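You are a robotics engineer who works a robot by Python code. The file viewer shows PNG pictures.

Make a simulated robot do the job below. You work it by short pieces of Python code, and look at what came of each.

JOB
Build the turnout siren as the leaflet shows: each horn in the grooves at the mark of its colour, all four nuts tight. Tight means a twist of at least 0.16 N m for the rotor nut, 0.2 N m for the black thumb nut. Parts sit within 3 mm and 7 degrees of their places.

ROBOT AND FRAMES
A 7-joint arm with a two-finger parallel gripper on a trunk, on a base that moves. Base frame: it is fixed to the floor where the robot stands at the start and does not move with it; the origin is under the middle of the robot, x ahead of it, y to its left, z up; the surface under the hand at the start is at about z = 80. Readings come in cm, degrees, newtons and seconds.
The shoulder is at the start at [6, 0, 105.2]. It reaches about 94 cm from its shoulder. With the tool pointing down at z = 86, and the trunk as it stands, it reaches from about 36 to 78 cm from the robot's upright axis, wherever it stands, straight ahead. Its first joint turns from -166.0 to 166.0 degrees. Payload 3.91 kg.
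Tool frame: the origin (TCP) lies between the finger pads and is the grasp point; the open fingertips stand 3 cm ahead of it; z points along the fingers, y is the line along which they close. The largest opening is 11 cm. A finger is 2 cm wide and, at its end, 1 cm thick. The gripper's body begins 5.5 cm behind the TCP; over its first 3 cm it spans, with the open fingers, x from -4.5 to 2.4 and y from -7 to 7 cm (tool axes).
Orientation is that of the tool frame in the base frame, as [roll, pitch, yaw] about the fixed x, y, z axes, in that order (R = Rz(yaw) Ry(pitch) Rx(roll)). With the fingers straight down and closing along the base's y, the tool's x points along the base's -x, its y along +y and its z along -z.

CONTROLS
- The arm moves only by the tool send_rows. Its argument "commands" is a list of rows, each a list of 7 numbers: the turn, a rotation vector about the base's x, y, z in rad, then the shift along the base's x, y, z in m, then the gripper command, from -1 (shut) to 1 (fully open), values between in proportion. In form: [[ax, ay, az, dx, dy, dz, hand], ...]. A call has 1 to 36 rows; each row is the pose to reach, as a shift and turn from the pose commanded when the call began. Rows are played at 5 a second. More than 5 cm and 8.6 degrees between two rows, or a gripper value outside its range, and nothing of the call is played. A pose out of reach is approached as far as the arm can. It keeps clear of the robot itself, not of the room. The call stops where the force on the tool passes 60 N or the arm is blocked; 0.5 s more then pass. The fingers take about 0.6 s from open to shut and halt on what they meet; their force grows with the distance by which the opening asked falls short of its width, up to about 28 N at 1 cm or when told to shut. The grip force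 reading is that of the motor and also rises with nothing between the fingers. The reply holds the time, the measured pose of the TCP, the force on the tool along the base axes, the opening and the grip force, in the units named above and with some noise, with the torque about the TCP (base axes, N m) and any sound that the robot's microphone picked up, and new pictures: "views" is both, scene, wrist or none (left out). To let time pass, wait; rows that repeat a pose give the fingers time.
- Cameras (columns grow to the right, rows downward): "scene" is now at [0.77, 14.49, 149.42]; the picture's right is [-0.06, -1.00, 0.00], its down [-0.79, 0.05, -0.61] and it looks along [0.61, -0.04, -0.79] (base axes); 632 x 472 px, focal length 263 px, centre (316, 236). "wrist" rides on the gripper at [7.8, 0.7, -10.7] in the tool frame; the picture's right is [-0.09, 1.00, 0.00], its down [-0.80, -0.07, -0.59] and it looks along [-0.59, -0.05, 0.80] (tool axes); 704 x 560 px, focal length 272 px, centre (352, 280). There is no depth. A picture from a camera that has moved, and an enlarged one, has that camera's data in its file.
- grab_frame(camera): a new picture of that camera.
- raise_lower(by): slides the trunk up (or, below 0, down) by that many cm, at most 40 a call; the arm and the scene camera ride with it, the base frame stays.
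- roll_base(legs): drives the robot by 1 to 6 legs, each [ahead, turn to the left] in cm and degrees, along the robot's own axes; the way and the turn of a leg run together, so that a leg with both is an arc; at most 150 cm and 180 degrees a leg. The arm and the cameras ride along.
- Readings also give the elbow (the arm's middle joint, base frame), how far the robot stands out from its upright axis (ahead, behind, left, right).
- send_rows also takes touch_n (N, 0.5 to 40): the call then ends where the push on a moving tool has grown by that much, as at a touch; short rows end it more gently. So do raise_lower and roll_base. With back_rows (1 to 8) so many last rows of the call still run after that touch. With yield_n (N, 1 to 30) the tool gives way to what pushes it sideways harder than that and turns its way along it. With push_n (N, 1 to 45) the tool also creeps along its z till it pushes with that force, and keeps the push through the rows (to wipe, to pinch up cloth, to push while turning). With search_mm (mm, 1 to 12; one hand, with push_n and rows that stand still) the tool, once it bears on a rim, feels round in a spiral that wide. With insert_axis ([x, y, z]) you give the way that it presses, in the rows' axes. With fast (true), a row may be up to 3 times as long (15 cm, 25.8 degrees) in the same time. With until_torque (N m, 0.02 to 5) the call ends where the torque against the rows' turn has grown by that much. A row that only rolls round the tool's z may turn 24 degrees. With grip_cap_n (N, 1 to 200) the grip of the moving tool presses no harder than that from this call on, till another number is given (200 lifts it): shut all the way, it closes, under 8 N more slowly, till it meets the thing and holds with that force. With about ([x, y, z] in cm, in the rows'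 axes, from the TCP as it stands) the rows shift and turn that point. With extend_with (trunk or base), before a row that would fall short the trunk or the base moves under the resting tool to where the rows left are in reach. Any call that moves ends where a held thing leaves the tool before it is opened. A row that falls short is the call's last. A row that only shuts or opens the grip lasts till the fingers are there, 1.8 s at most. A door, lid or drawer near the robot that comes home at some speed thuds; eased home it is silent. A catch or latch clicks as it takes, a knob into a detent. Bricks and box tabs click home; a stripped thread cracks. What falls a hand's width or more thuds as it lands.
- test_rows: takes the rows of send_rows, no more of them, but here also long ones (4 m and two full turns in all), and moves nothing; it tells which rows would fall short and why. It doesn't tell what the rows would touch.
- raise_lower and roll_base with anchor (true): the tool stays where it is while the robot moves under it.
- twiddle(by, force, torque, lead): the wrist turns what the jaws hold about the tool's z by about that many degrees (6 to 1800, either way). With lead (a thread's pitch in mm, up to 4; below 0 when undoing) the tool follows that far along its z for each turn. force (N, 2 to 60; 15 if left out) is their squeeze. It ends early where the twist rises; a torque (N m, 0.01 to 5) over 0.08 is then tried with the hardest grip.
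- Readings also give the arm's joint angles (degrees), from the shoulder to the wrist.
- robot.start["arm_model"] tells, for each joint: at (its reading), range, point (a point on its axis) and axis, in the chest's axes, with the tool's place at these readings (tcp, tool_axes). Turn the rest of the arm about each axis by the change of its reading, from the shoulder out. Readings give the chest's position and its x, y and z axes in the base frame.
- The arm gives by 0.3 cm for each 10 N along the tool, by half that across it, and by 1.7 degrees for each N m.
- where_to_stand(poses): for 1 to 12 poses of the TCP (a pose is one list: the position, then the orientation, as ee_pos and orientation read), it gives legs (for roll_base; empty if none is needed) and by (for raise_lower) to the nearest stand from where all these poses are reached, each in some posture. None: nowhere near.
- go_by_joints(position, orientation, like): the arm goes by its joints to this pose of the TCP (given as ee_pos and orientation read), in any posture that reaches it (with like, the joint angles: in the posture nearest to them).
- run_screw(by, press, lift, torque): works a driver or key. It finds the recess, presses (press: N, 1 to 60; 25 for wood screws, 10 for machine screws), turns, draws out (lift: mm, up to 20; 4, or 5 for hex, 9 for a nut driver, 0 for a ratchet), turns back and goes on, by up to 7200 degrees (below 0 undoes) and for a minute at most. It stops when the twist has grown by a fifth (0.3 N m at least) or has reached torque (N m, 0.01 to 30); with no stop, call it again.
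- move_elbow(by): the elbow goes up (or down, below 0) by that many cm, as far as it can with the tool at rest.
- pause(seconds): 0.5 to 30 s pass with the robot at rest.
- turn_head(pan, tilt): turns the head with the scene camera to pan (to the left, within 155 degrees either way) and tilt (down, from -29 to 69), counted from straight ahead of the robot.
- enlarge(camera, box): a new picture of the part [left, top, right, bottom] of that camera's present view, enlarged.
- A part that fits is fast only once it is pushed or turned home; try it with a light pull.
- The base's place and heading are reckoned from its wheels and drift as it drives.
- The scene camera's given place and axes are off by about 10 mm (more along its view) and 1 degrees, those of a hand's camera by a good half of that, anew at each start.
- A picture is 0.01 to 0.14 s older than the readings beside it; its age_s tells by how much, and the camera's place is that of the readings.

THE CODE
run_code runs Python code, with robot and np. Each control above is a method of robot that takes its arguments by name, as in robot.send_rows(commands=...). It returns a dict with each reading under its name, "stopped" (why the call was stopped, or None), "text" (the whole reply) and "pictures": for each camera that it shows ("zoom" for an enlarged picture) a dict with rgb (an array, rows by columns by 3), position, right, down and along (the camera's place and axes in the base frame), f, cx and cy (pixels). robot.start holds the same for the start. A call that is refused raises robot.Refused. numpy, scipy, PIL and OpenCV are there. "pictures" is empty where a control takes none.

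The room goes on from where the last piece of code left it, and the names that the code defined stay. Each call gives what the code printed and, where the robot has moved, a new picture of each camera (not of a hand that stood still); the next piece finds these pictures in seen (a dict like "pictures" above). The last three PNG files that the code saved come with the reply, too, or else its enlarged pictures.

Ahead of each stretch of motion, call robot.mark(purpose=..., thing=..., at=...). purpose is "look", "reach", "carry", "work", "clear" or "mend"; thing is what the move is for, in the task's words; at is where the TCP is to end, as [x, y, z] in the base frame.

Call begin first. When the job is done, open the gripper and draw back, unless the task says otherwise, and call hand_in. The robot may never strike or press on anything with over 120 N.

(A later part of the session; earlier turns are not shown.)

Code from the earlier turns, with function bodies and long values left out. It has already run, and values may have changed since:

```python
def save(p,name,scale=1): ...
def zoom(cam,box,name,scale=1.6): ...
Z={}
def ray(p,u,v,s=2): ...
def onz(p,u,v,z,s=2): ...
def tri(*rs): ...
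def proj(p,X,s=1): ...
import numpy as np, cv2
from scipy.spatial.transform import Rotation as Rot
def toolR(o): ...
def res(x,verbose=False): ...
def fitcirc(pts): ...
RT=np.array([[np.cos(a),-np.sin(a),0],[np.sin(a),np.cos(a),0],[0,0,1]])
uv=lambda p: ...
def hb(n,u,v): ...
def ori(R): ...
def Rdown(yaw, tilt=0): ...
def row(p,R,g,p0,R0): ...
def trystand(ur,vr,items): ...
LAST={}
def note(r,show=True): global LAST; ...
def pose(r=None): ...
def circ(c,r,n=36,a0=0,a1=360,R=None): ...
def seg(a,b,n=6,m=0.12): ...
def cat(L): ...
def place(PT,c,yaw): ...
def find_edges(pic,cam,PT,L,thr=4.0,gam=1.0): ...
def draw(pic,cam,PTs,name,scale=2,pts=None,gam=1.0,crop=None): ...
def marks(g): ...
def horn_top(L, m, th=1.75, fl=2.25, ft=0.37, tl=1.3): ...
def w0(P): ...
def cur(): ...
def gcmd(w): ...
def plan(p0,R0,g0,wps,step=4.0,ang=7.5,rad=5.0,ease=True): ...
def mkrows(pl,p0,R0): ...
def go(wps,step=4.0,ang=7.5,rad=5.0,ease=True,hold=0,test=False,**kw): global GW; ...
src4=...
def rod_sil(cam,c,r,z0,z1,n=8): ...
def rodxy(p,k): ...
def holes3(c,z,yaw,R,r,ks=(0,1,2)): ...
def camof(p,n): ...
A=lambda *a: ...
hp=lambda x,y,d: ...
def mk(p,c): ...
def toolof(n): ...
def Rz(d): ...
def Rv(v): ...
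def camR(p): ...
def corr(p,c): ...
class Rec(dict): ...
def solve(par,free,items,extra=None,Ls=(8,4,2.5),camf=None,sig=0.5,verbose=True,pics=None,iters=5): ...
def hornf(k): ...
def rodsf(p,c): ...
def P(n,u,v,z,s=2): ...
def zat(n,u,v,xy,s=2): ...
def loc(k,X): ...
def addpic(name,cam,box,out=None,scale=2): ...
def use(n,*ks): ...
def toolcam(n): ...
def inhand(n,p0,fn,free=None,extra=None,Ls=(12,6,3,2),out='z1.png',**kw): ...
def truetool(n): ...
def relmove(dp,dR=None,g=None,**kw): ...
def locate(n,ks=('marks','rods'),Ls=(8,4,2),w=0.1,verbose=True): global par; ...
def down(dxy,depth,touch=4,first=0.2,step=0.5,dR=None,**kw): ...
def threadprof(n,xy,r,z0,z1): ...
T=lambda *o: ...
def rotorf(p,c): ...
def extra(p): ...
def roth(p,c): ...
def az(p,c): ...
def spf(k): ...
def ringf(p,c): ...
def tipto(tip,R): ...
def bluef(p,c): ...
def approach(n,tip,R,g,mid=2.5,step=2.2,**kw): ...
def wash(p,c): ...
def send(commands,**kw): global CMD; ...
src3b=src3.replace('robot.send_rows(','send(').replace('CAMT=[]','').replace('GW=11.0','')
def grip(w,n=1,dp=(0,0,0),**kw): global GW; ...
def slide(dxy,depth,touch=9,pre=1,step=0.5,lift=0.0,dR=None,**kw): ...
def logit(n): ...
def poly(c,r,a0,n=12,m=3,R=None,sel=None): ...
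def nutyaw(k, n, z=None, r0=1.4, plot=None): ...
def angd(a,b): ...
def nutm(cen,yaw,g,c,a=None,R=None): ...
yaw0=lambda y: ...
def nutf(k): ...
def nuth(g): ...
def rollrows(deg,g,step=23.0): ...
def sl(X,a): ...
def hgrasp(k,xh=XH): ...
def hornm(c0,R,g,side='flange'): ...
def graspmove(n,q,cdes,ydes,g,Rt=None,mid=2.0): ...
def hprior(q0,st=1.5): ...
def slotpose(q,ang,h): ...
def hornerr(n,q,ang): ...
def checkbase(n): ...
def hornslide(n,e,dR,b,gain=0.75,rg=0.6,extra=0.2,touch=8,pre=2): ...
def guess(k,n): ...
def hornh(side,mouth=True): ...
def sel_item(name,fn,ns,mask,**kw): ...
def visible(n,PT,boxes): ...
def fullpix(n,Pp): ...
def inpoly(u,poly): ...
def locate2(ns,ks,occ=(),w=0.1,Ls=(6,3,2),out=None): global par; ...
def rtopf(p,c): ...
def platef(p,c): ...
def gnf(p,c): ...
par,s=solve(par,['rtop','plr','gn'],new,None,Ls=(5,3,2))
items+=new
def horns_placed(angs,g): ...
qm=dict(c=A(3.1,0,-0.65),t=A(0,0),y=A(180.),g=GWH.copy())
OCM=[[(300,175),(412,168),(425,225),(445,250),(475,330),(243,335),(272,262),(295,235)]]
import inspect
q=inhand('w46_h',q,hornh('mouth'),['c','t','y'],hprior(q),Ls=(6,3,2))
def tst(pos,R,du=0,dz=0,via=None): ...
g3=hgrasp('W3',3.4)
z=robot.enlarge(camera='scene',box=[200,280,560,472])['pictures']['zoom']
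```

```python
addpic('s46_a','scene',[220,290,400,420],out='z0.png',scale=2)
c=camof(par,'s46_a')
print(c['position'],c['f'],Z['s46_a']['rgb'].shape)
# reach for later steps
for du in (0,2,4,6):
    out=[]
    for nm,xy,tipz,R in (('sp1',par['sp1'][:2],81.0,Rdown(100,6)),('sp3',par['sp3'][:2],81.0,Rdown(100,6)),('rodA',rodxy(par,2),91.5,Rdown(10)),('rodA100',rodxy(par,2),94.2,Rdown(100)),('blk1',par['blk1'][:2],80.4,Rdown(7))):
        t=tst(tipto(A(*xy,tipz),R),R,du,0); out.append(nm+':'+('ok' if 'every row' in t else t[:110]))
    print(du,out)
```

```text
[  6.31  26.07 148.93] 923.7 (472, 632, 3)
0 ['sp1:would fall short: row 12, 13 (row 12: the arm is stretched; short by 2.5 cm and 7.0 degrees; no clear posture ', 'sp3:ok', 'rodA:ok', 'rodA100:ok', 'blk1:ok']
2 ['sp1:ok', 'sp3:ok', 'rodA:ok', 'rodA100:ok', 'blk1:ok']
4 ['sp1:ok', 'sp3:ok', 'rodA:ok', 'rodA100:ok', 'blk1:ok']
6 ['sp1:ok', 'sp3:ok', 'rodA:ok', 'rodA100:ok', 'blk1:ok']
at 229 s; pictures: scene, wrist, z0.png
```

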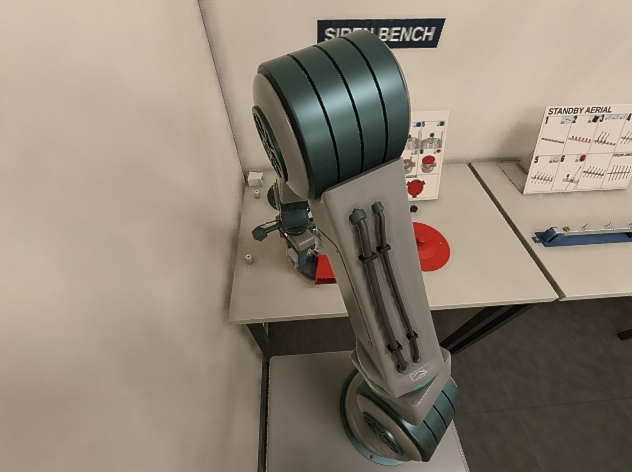

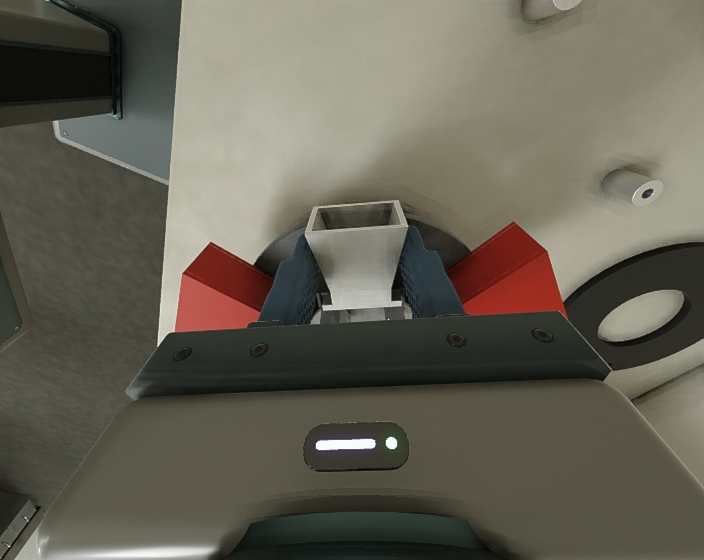

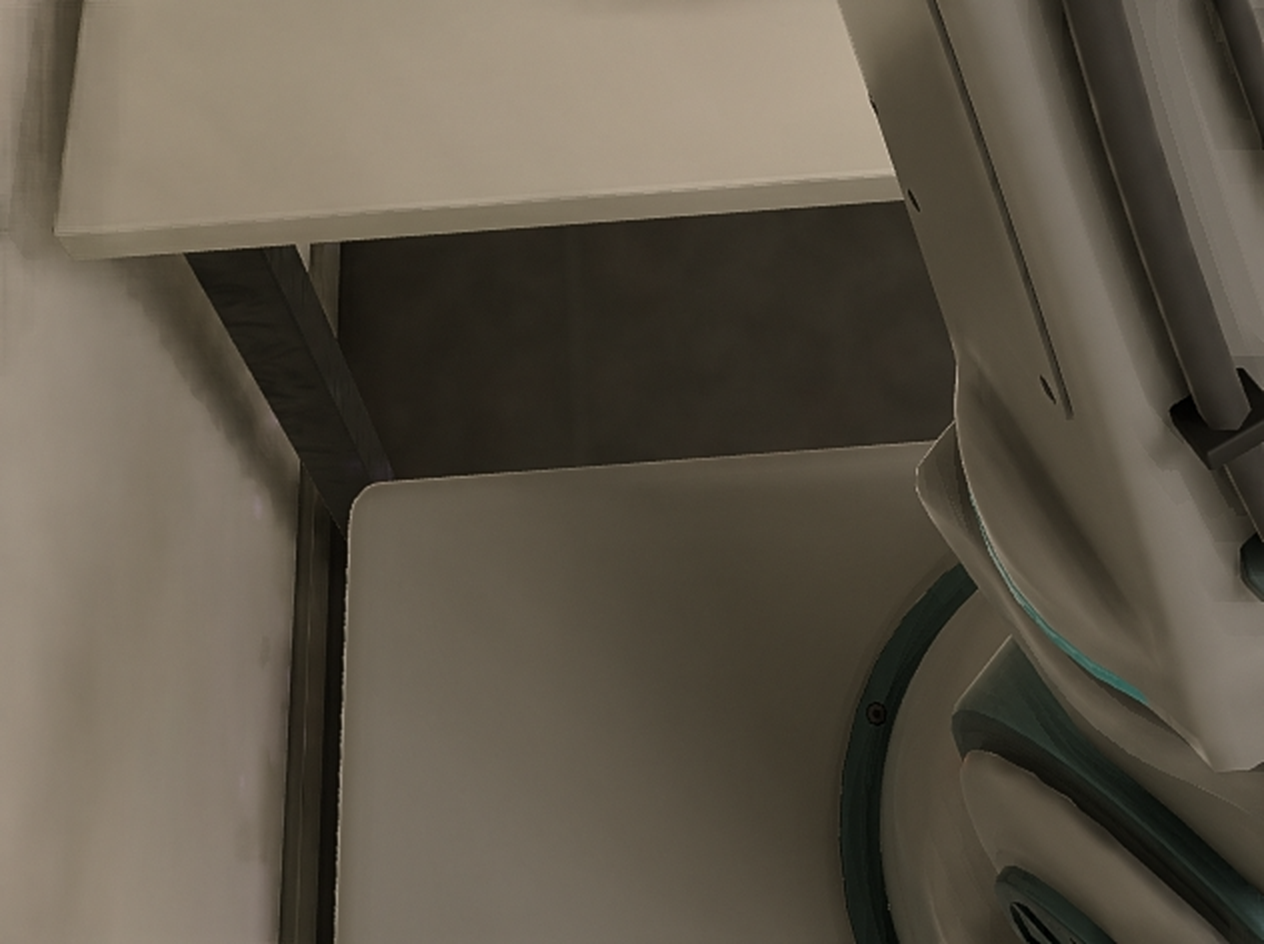

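```python
for (u,v) in ((100,230),(480,205),(880,177)): print('table',uv(P('s46_a',u,v,80)))
for (u,v) in ((380,483),(650,461),(920,443),(348,600)): print('platform',uv(P('s46_a',u,v,89.2)),uv(P('s46_a',u,v,87)))
print(uv(P('s46_a',186,254,76)),uv(P('s46_a',262,248,76)),uv(P('s46_a',294,246,76)))
for du in (11.5,):
    out=[]
    for nm,xy,tipz,R in (('sp1',par['sp1'][:2],81.0,Rdown(100,6)),('sp3',par['sp3'][:2],81.0,Rdown(100,6)),('rodA',rodxy(par,2),91.5,Rdown(10)),('rodA100',rodxy(par,2),94.2,Rdown(100)),('blk1',par['blk1'][:2],80.4,Rdown(7))):
        hd=np.radians(9.85)
        t=robot.where_to_stand(poses=[[*map(float,tipto(A(*xy,tipz),R)-du*A(np.cos(hd),np.sin(hd),0)),*map(float,Rot.from_matrix(R).as_euler('xyz',degrees=True))]])['text']; out.append(nm+':'+t[:120])
    print(du,out)
```

```text
table [37.67 43.92 80.  ]
table [37.65 29.6  80.  ]
table [37.7  14.19 80.  ]
platform [25.66 31.99 89.2 ] [26.2  32.27 87.  ]
platform [25.71 23.82 89.2 ] [26.26 23.79 87.  ]
platform [25.65 15.54 89.2 ] [26.2 15.2 87. ]
platform [22.52 32.84 89.2 ] [22.95 33.14 87.  ]
[38.02 41.53 76.  ] [38.06 38.54 76.  ] [38.05 37.28 76.  ]
11.5 ['sp1:legs: [[7.5, 0.0]]\nby: 0.0', 'sp3:legs: []\nby: 0.0', 'rodA:legs: []\nby: -10.0', 'rodA100:legs: []\nby: -10.0', 'blk1:legs: []\nby: 0.0']
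at 229 s; pictures: scene, wrist
```

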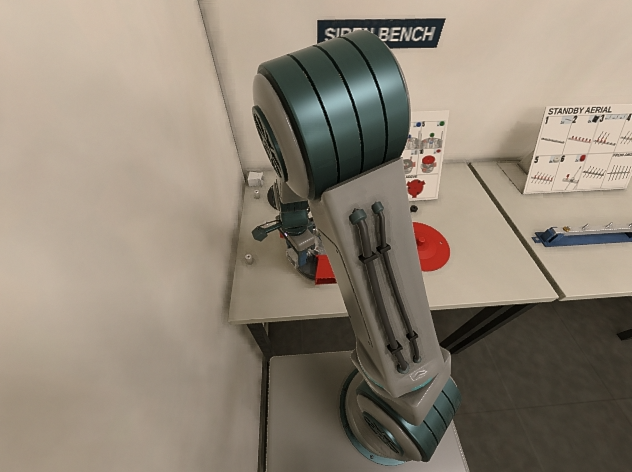

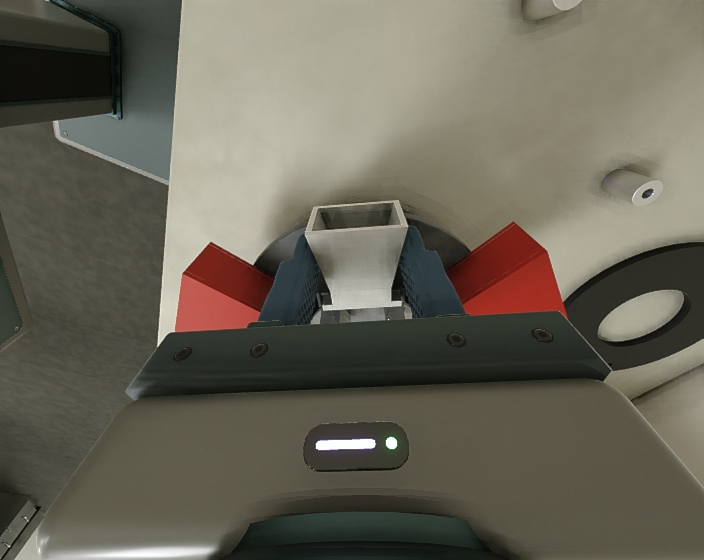

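```python
p,R=cur()
robot.mark(purpose='clear',thing='second white horn',at=[float(p[0]),float(p[1]),float(p[2]+4)])
grip(5.6)
r=note(robot.raise_lower(by=4)); print(r['chest position'])
p,R=cur(); print(p)
def UV(u,v,z): return RT@A(u,v,z)
pre=UV(76.0,36.0,95.0); hd=np.radians(9.85); fw=A(np.cos(hd),np.sin(hd),0)
robot.mark(purpose='reach',thing='third white horn',at=[float(x) for x in tipto(A(*g3,81.3),Rdown(95.15,6))])
go([(p+A(0,0,7.0),R,5.6,1.5),(UV(64,30,102),Rdown(25,2),5.8,6),(pre,Rdown(95.15,6),5.8)],step=4.0,ang=7.8)
```

```text
t 230.0 stopped: None pos [46.32, 35.13, 90.62] ori [179.8, -0.1, 130.5] F [0.3, -0.6, 0.7] T [0.0, -0.05, 0.0] open 5.55 ff 0.0
   > mean force: [0.39, -0.09, 0.08]
   > joints allow a turn about the tool's z of: [150.0, -310.0]
t 231.2 stopped: None pos [46.35, 35.18, 94.65] ori [179.8, -0.1, 130.5] F [-0.1, 0.2, 0.0] T [0.06, 0.01, 0.0] open 5.55 ff 0.1
[6.77, 12.32, 109.11]
[46.29 35.1  94.54]
t 236.2 stopped: None pos [68.7, 48.58, 95.03] ori [180.0, 5.9, -84.9] F [-0.1, -0.3, 0.7] T [0.03, 0.01, 0.0] open 5.74 ff 0.1
   > joints allow a turn about the tool's z of: [260.0, -130.0]
   at [68.7  48.75 95.  ] err [ 0.11  0.1  -0.  ] rot err [-0.17  0.16  0.  ] j [-13.9, 53.6, 12.9, 65.7, -5.9, 59.0, -60.8] rows 23
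at 236 s; pictures: scene, wrist
```

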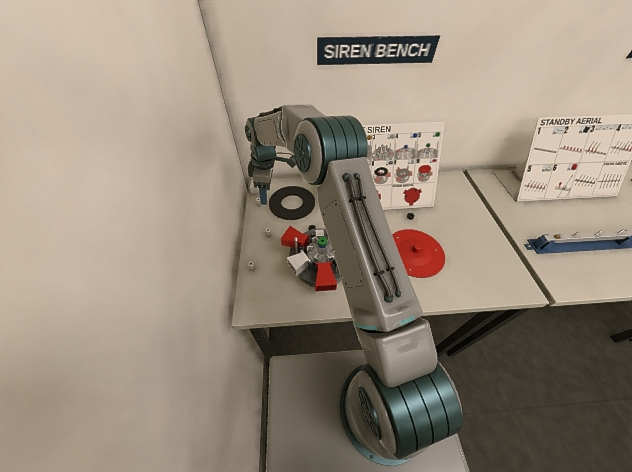

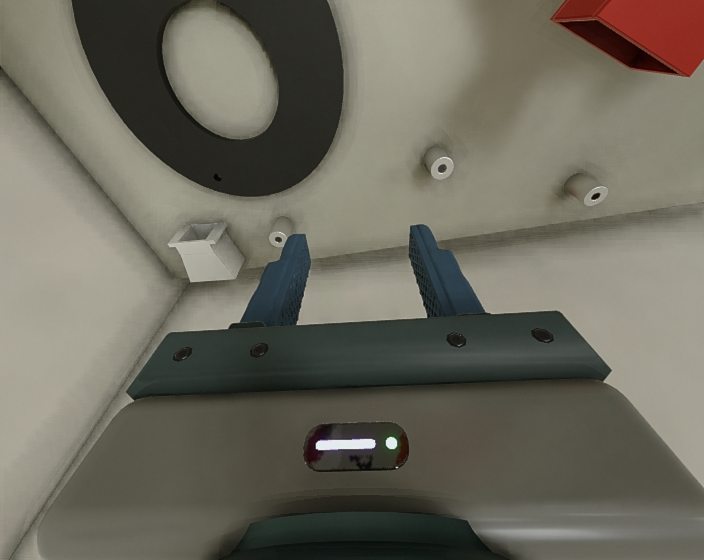

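```python
addpic('w47_r','wrist',[50,0,370,255],out='z0.png')
addpic('w47_s','wrist',[150,100,630,300])
addpic('s47_a','scene',[235,175,365,300],out='z1.png')
r=note(robot.roll_base(legs=[[11.5,0]])); print(r['text'])
```

```text
t 237.8 stopped: None pos [79.54, 50.91, 95.11] ori [179.9, 5.9, -84.8] F [-0.4, 1.2, 0.9] T [0.01, 0.01, 0.01] open 5.74 ff 0.0
time: 237.8
ee_pos: [79.54, 50.91, 95.11]
orientation: [179.9, 5.9, -84.8]
wrist_force: [-0.4, 1.2, 0.9]
wrist_torque: [0.01, 0.01, 0.01]
opening: 5.74
finger_force: 0.0
joint angles: [-13.9, 53.6, 12.9, 65.6, -5.9, 59.0, -60.7]
elbow: [53.33, 29.48, 128.7]
trunk travel left (down, up): [-53.6, 7.4]
robot x, y, heading: [17.92, 14.4, 10.1]
stands out: [72.9, 25.8, 29.0, 25.8]
chest position: [17.88, 14.42, 109.19]
chest axes: [[0.9843, 0.1765, 0.0001], [-0.1765, 0.9843, -0.0001], [-0.0002, 0.0001, 1.0]]
head pan, tilt: [-3.5, 52.1]
at 238 s; pictures: scene, wrist, z0.png, z1.png
```

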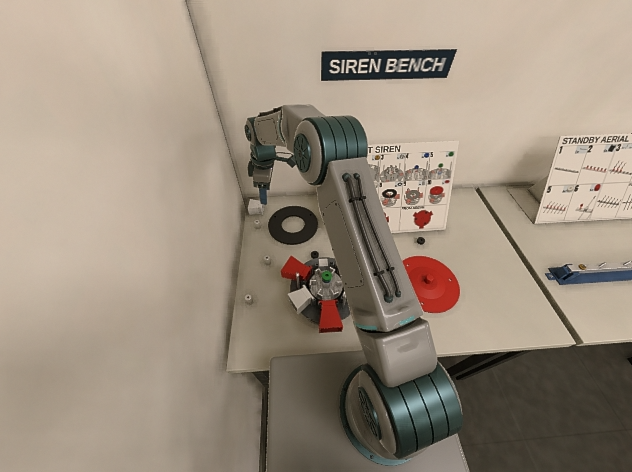

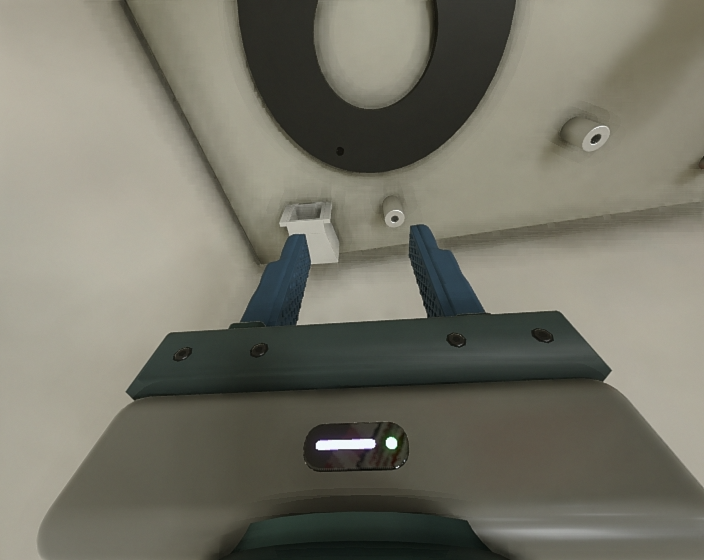

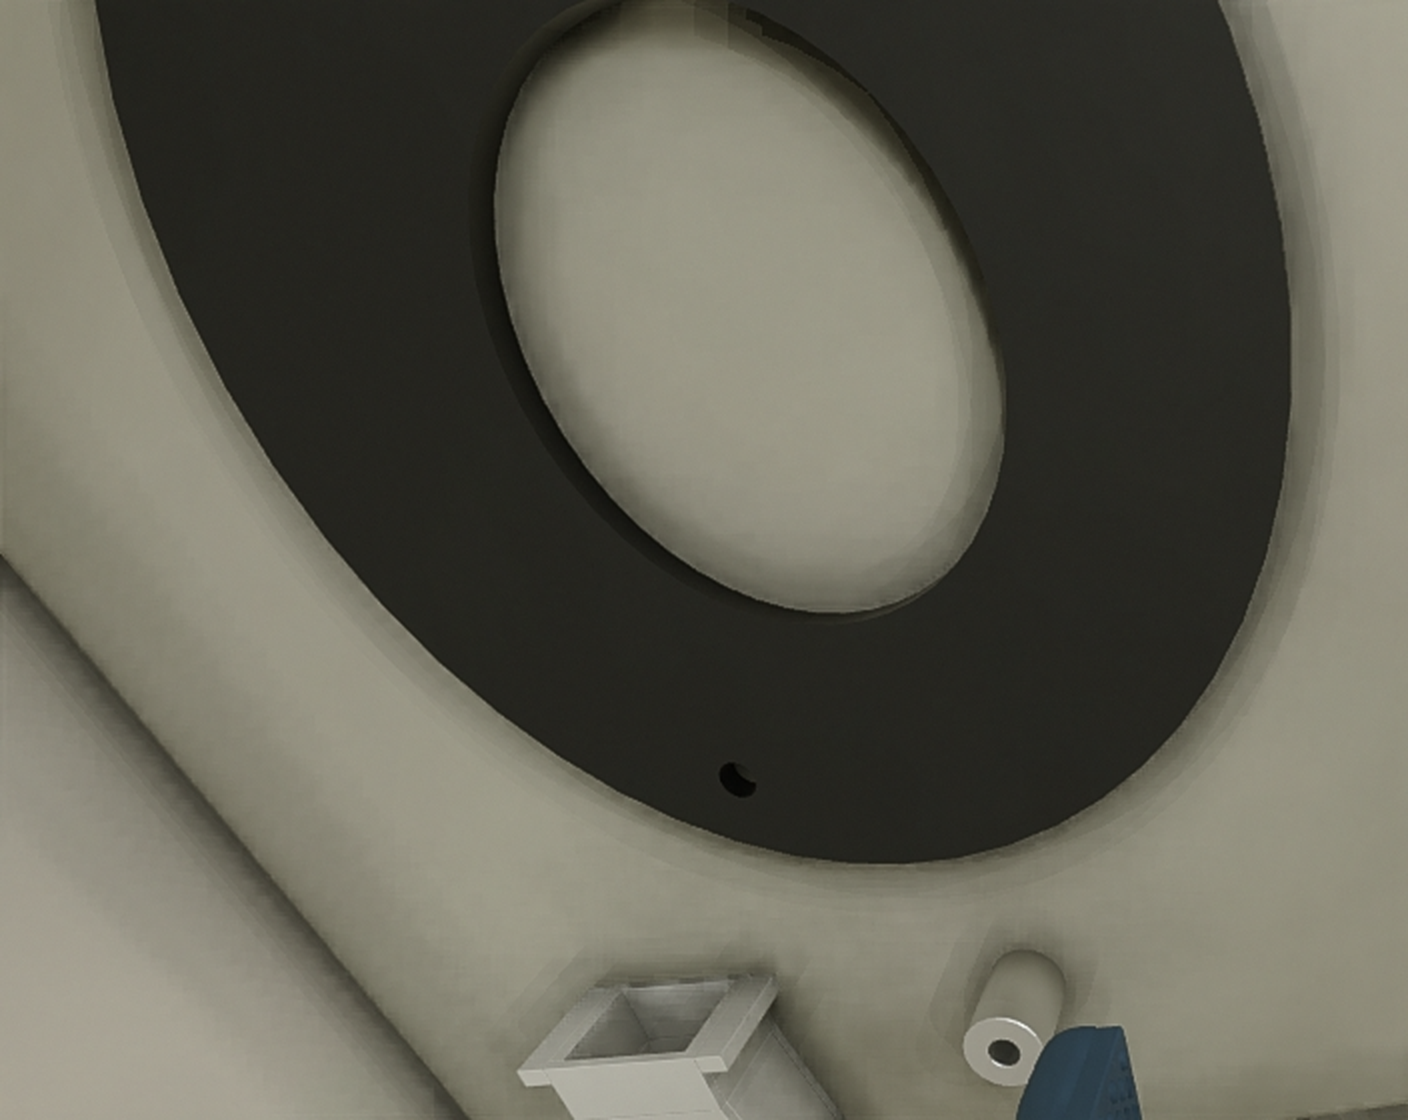

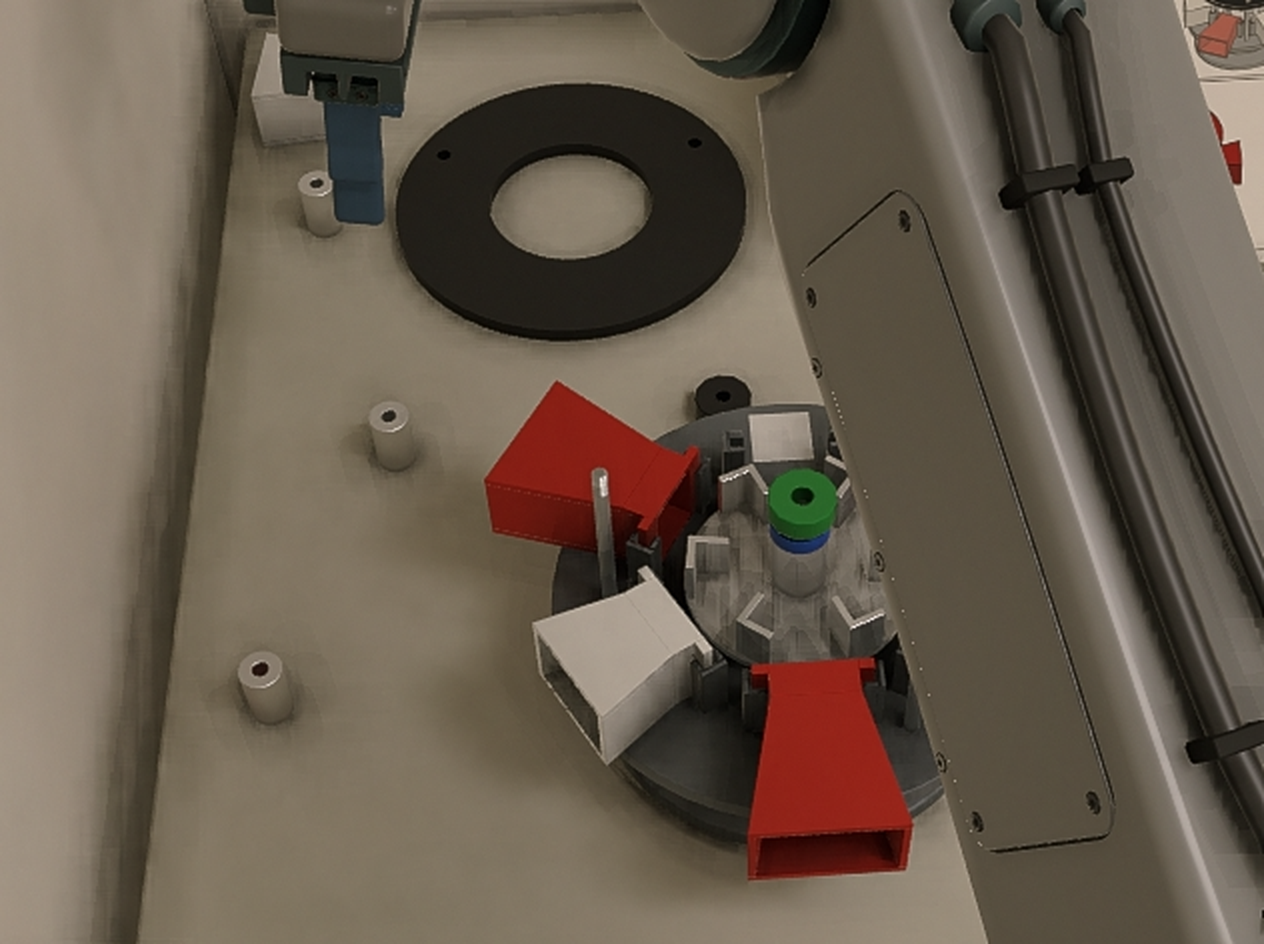

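```python
addpic('s48_l','scene',[365,170,455,237],out='z0.png')
addpic('w48_a','wrist',[230,0,630,290])
addpic('w48_h','wrist',[250,170,420,290])
locate(['w47_r','w47_s'],('ring','sp1','sp2','sp3'))
locate(['w48_a'],('ring','sp1','sp2'),Ls=(14,8,4,2),w=0.4)
c=camof(par,'w48_a'); draw(Z['w48_a'],c,[it[1](par,c) for it in items if it[0] in('ring','sp1','sp2','W3')],'z1.png')
print(truetool('w48_a')[0], cur()[0])
```

```text
sp1/w47_r 25/25/28 0.11; sp1/w47_s 25/26/28 0.23; sp2/w47_s 28/28/28 0.10; sp3/w47_s 28/28/28 0.12; ring/w47_r 50/51/78 0.12; ring/w47_s 36/36/78 0.06
n_w47 [ 0.06 -0.01 -0.03 -0.11 -0.01 -0.03]
sp1/w48_a 28/28/28 0.12; sp2/w48_a 28/28/28 0.10; ring/w48_a 32/41/78 0.17
n_w48 [-0.07  0.11  0.09  0.27  0.12 -0.05]
[79.78 51.06 95.1 ] [79.73 50.96 95.13]
at 238 s; pictures: z0.png, z1.png
```

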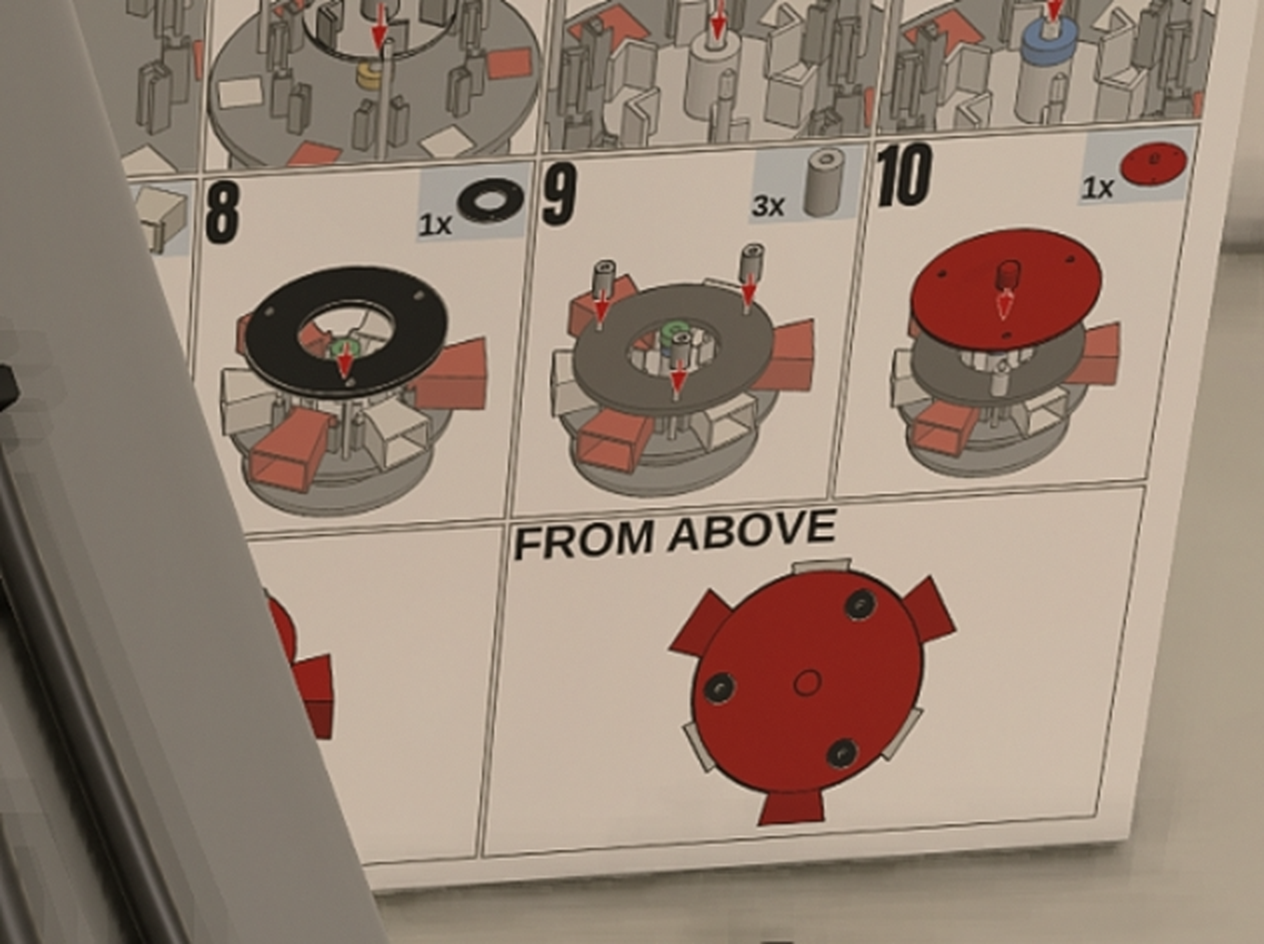

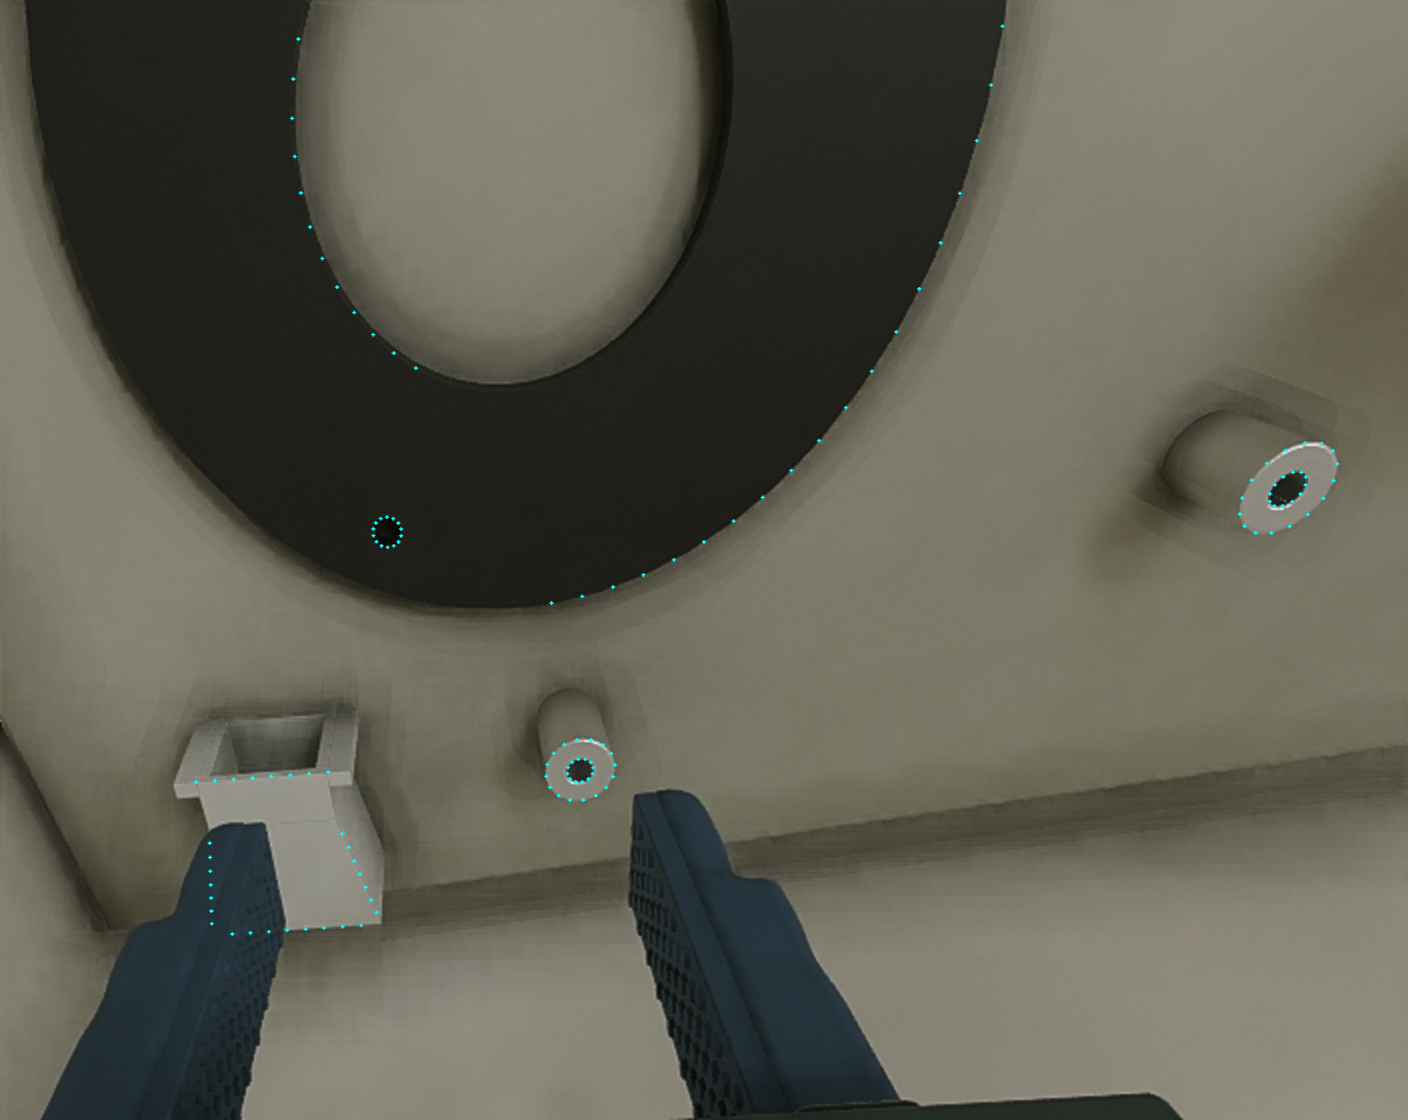

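```python
addpic('s48_w','scene',[215,95,375,215],out='z0.png')
p,R=cur(); print(uv(p))
c=camof(par,'s48_w')
def uvP(u,v,z): return RT@A(u,v,z)
pts=[]
for h in (0,5.5,10,15,20,25,30):
    pts.append(p-h*R[:,2])
print(np.round(proj(c,np.array(pts))*2))
# wall/table points
for nm,(u,v) in dict(corner=(263,263),corner2=(252,264)).items():
    pass
addpic('w48_c','wrist',[190,190,350,317],out='z1.png')
```

```text
[87.37 36.34 95.13]
[[394. 743.]
 [388. 637.]
 [383. 542.]
 [376. 425.]
 [369. 295.]
 [361. 150.]
 [352. -14.]]
at 238 s; pictures: z0.png, z1.png
```

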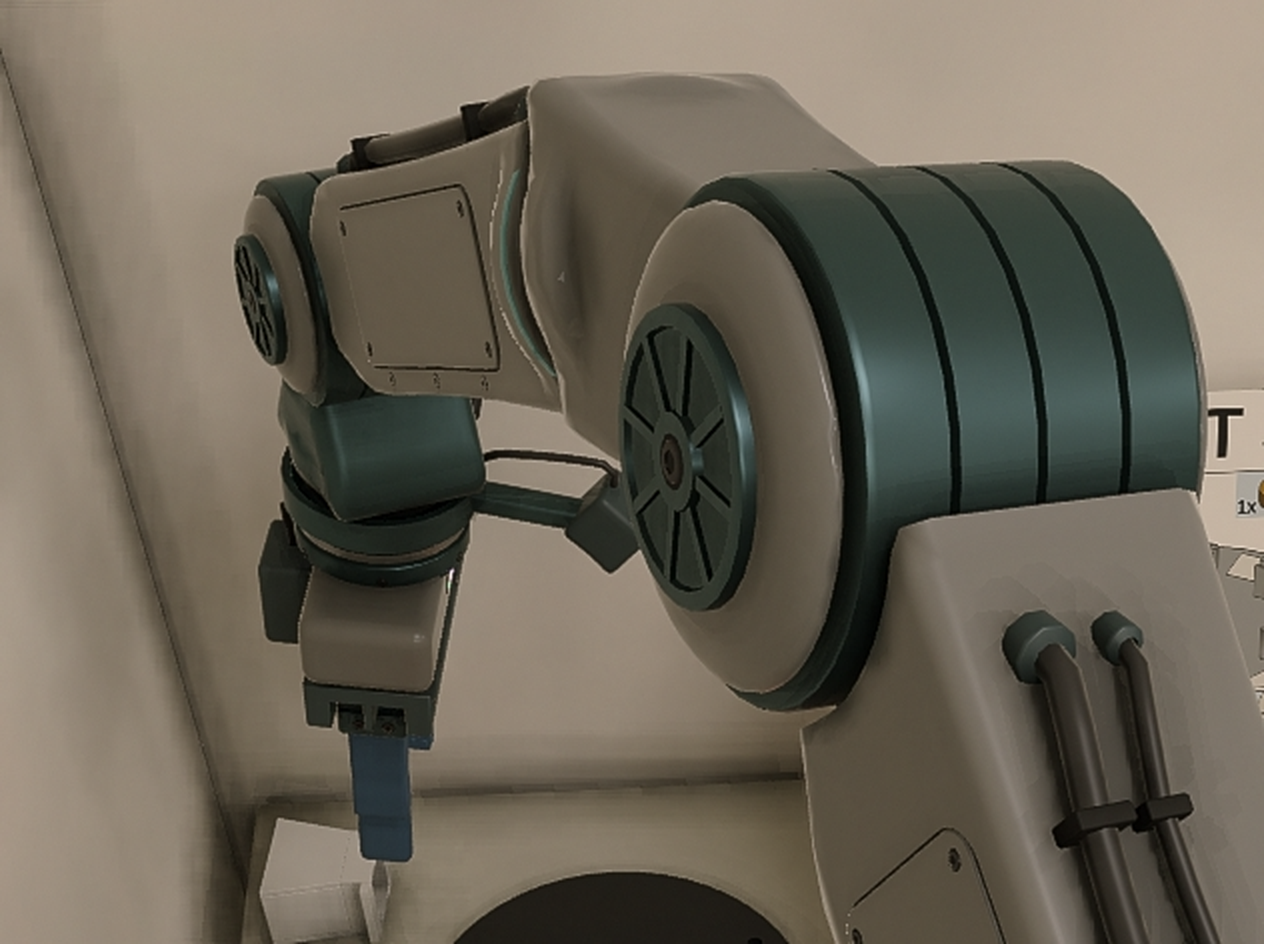

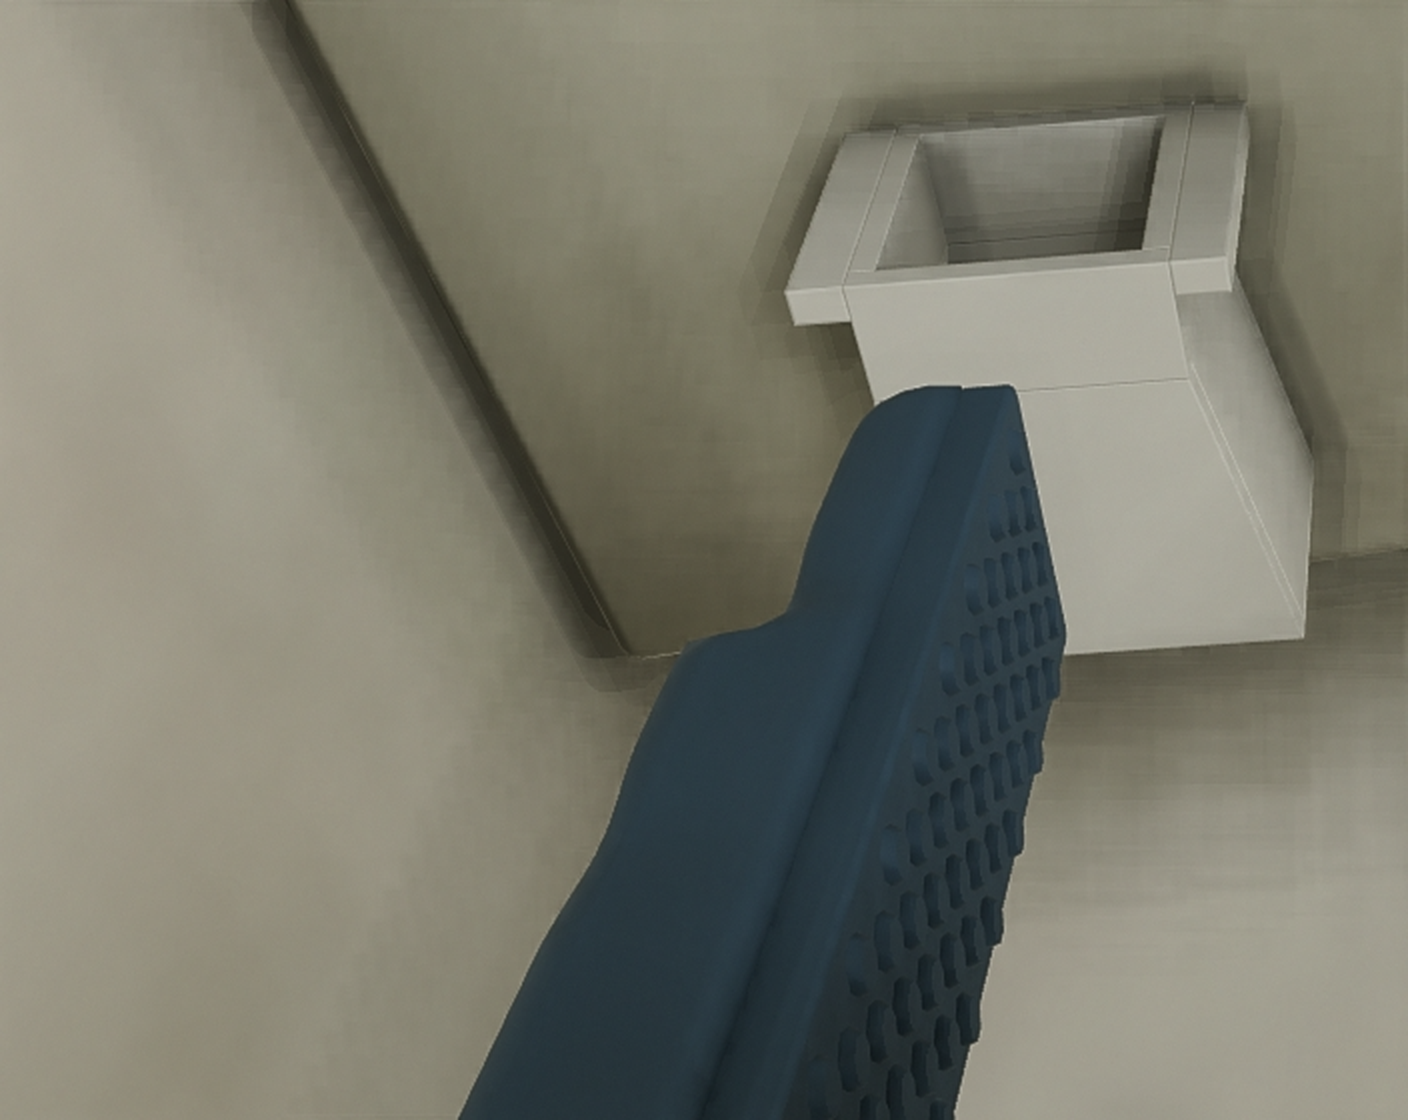

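```python
def onu(n,u,v,U,s=2):
    o,d=ray(camof(par,n),u,v,s); o=RT.T@o; d=RT.T@d; t=(U-o[0])/d[0]; return o+t*d
for U in (84,86,88): print('J6 cap',onu('s48_w',234,250,U),'connector',onu('s48_w',259,565,U),'flange',onu('s48_w',281,410,U))
for U in (100,100.8,101.5): print('corner',onu('s48_w',0,50,U),onu('s48_w',205,755,U))
print('table corner',uv(P('w48_c',632,655,80)),uv(P('w48_c',295,30,80)),uv(P('w48_c',1400,548,80)))
addpic('w48_f','wrist',[0,280,352,560],out='z0.png')
```

```text
J6 cap [ 84.    37.71 118.55] connector [ 84.    39.26 106.7 ] flange [ 84.    37.32 112.88]
J6 cap [ 86.    38.14 117.44] connector [ 86.    39.73 105.21] flange [ 86.    37.73 111.59]
J6 cap [ 88.    38.56 116.33] connector [ 88.    40.2  103.72] flange [ 88.    38.14 110.3 ]
corner [100.    47.85 117.54] [100.    47.82  83.72]
corner [100.8   48.09 117.18] [100.8   48.06  83.01]
corner [101.5   48.3  116.86] [101.5   48.27  82.39]
table corner [100.28  45.86  80.  ] [100.53  36.83  80.  ] [89.71 45.86 80.  ]
at 238 s; pictures: z0.png
```

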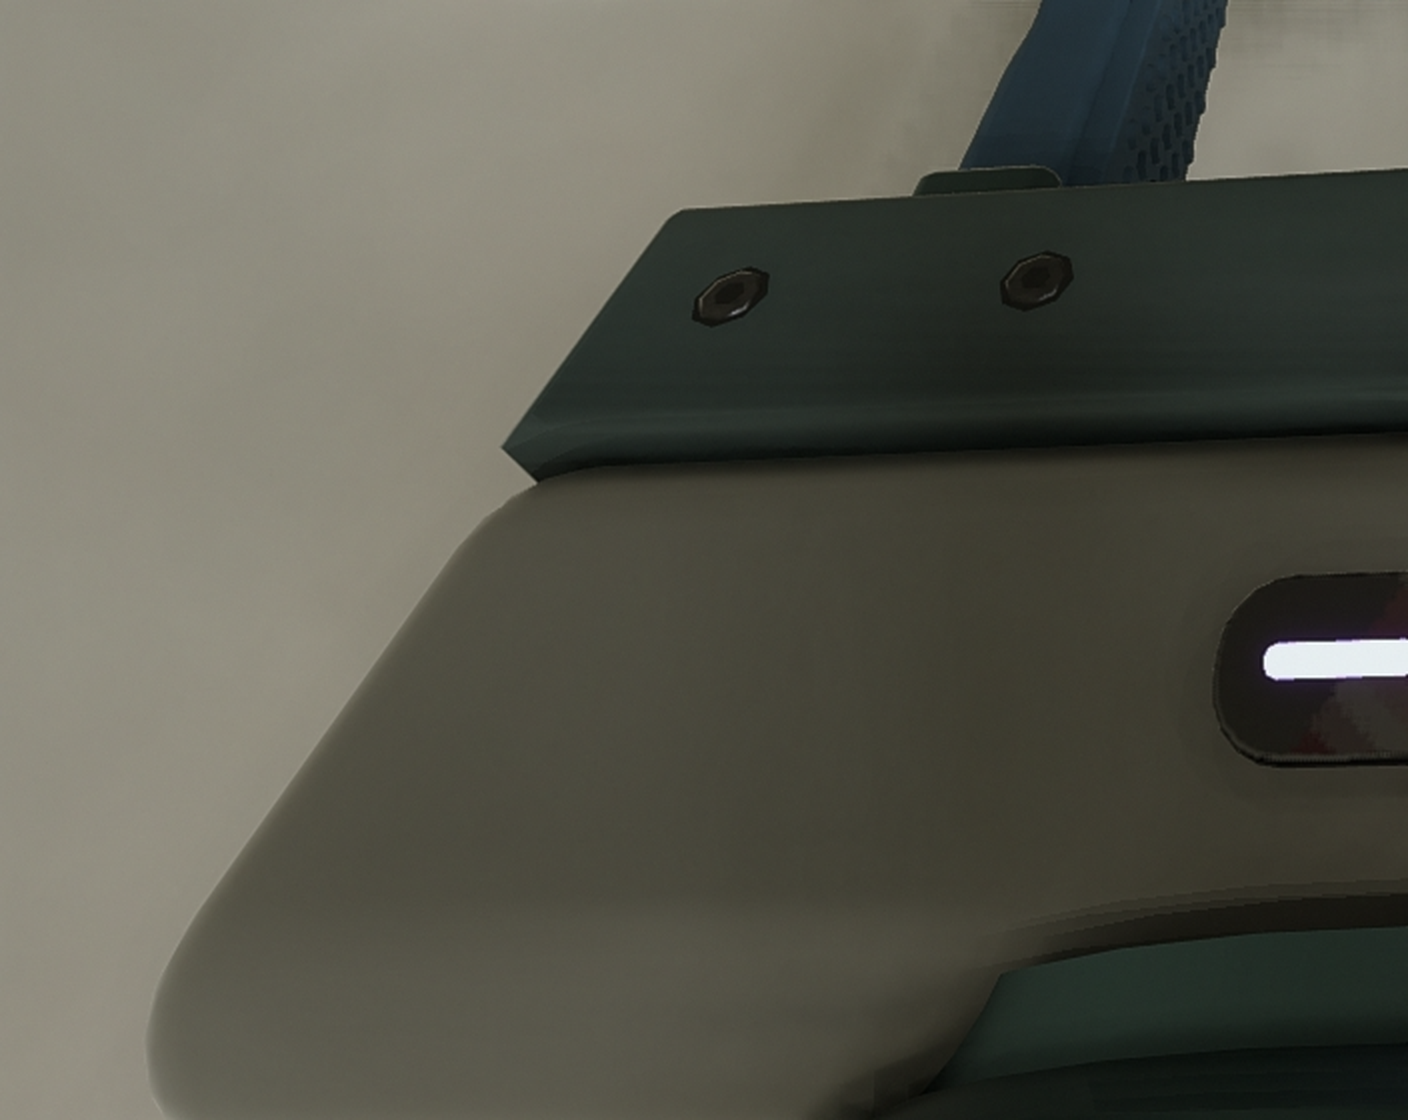

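```python
g3=hgrasp('W3',3.5)
tp,tR=truetool('w48_a'); p,R0=cur(); off=tp-p
for tl in (5,5.5,6,6.5):
    R=Rdown(95.15,tl); fin=tipto(A(*g3,81.3),R)-off
    p0,R0=cur(); rows=mkrows(plan(p0,R0,5.8,[(fin+A(0,0,5),R,5.8),(fin+A(0.2,0.2,0),R,5.8)],4,8,2,False),p0,R0)
    t=robot.test_rows(commands=rows)['text']; print(tl,t[:120])
    if 'every row' in t: break
TL3=tl
robot.mark(purpose='reach',thing='third white horn',at=[float(x) for x in fin])
go([(fin+A(-0.6,-0.6,6.5),R,5.8),(fin+A(0,0,3.6),R,5.8)],step=2.2,rad=2.0)
addpic('w49_h','wrist',[250,130,480,313]); addpic('w49_a','wrist',[230,0,630,290])
locate(['w49_a'],('ring','sp1','sp2'),Ls=(10,5,2),w=0.3)
q0=guess('W3','w49_h'); q=inhand('w49_h',q0,hornh('flange'),['c','t','y'],hprior(q0,0.5))
print(q0)
```

```text
5 every row is in reach
t 239.7 stopped: None pos [84.09, 57.82, 88.0] ori [179.7, 4.7, -84.8] F [-1.0, 0.0, -0.2] T [0.01, 0.02, 0.01] open 5.74 ff 0.1
   > joints allow a turn about the tool's z of: [240.0, -120.0]
   at [84.07 58.   88.07] err [0.02 0.22 0.15] rot err [-0.12  0.25  0.19] j [-21.2, 77.7, 11.6, 27.2, -7.3, 73.3, -59.5] rows 8
sp1/w49_a 28/28/28 0.16; ring/w49_a 13/14/78 0.56
n_w49 [-0.01 -0.11  0.04 -0.03  0.05  0.02]
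h/w49_h 49/56/62 0.13
c [-3.652, -0.06, -4.121] +- [0.   0.   0.01]
t [-0.263, 4.789] +- [0.11 0.11]
y [-0.004] +- [0.07]
g [5.0, 2.49, 1.702, 1.39, 2.3, 0.4, 3.6] +- None
{'c': array([-3.67, -0.03, -4.07]), 't': array([-0.3 ,  4.94]), 'y': array([-0.21]), 'g': array([5.  , 2.49, 1.7 , 1.39, 2.3 , 0.4 , 3.6 ])}
at 240 s; pictures: scene, wrist, z1.png
```

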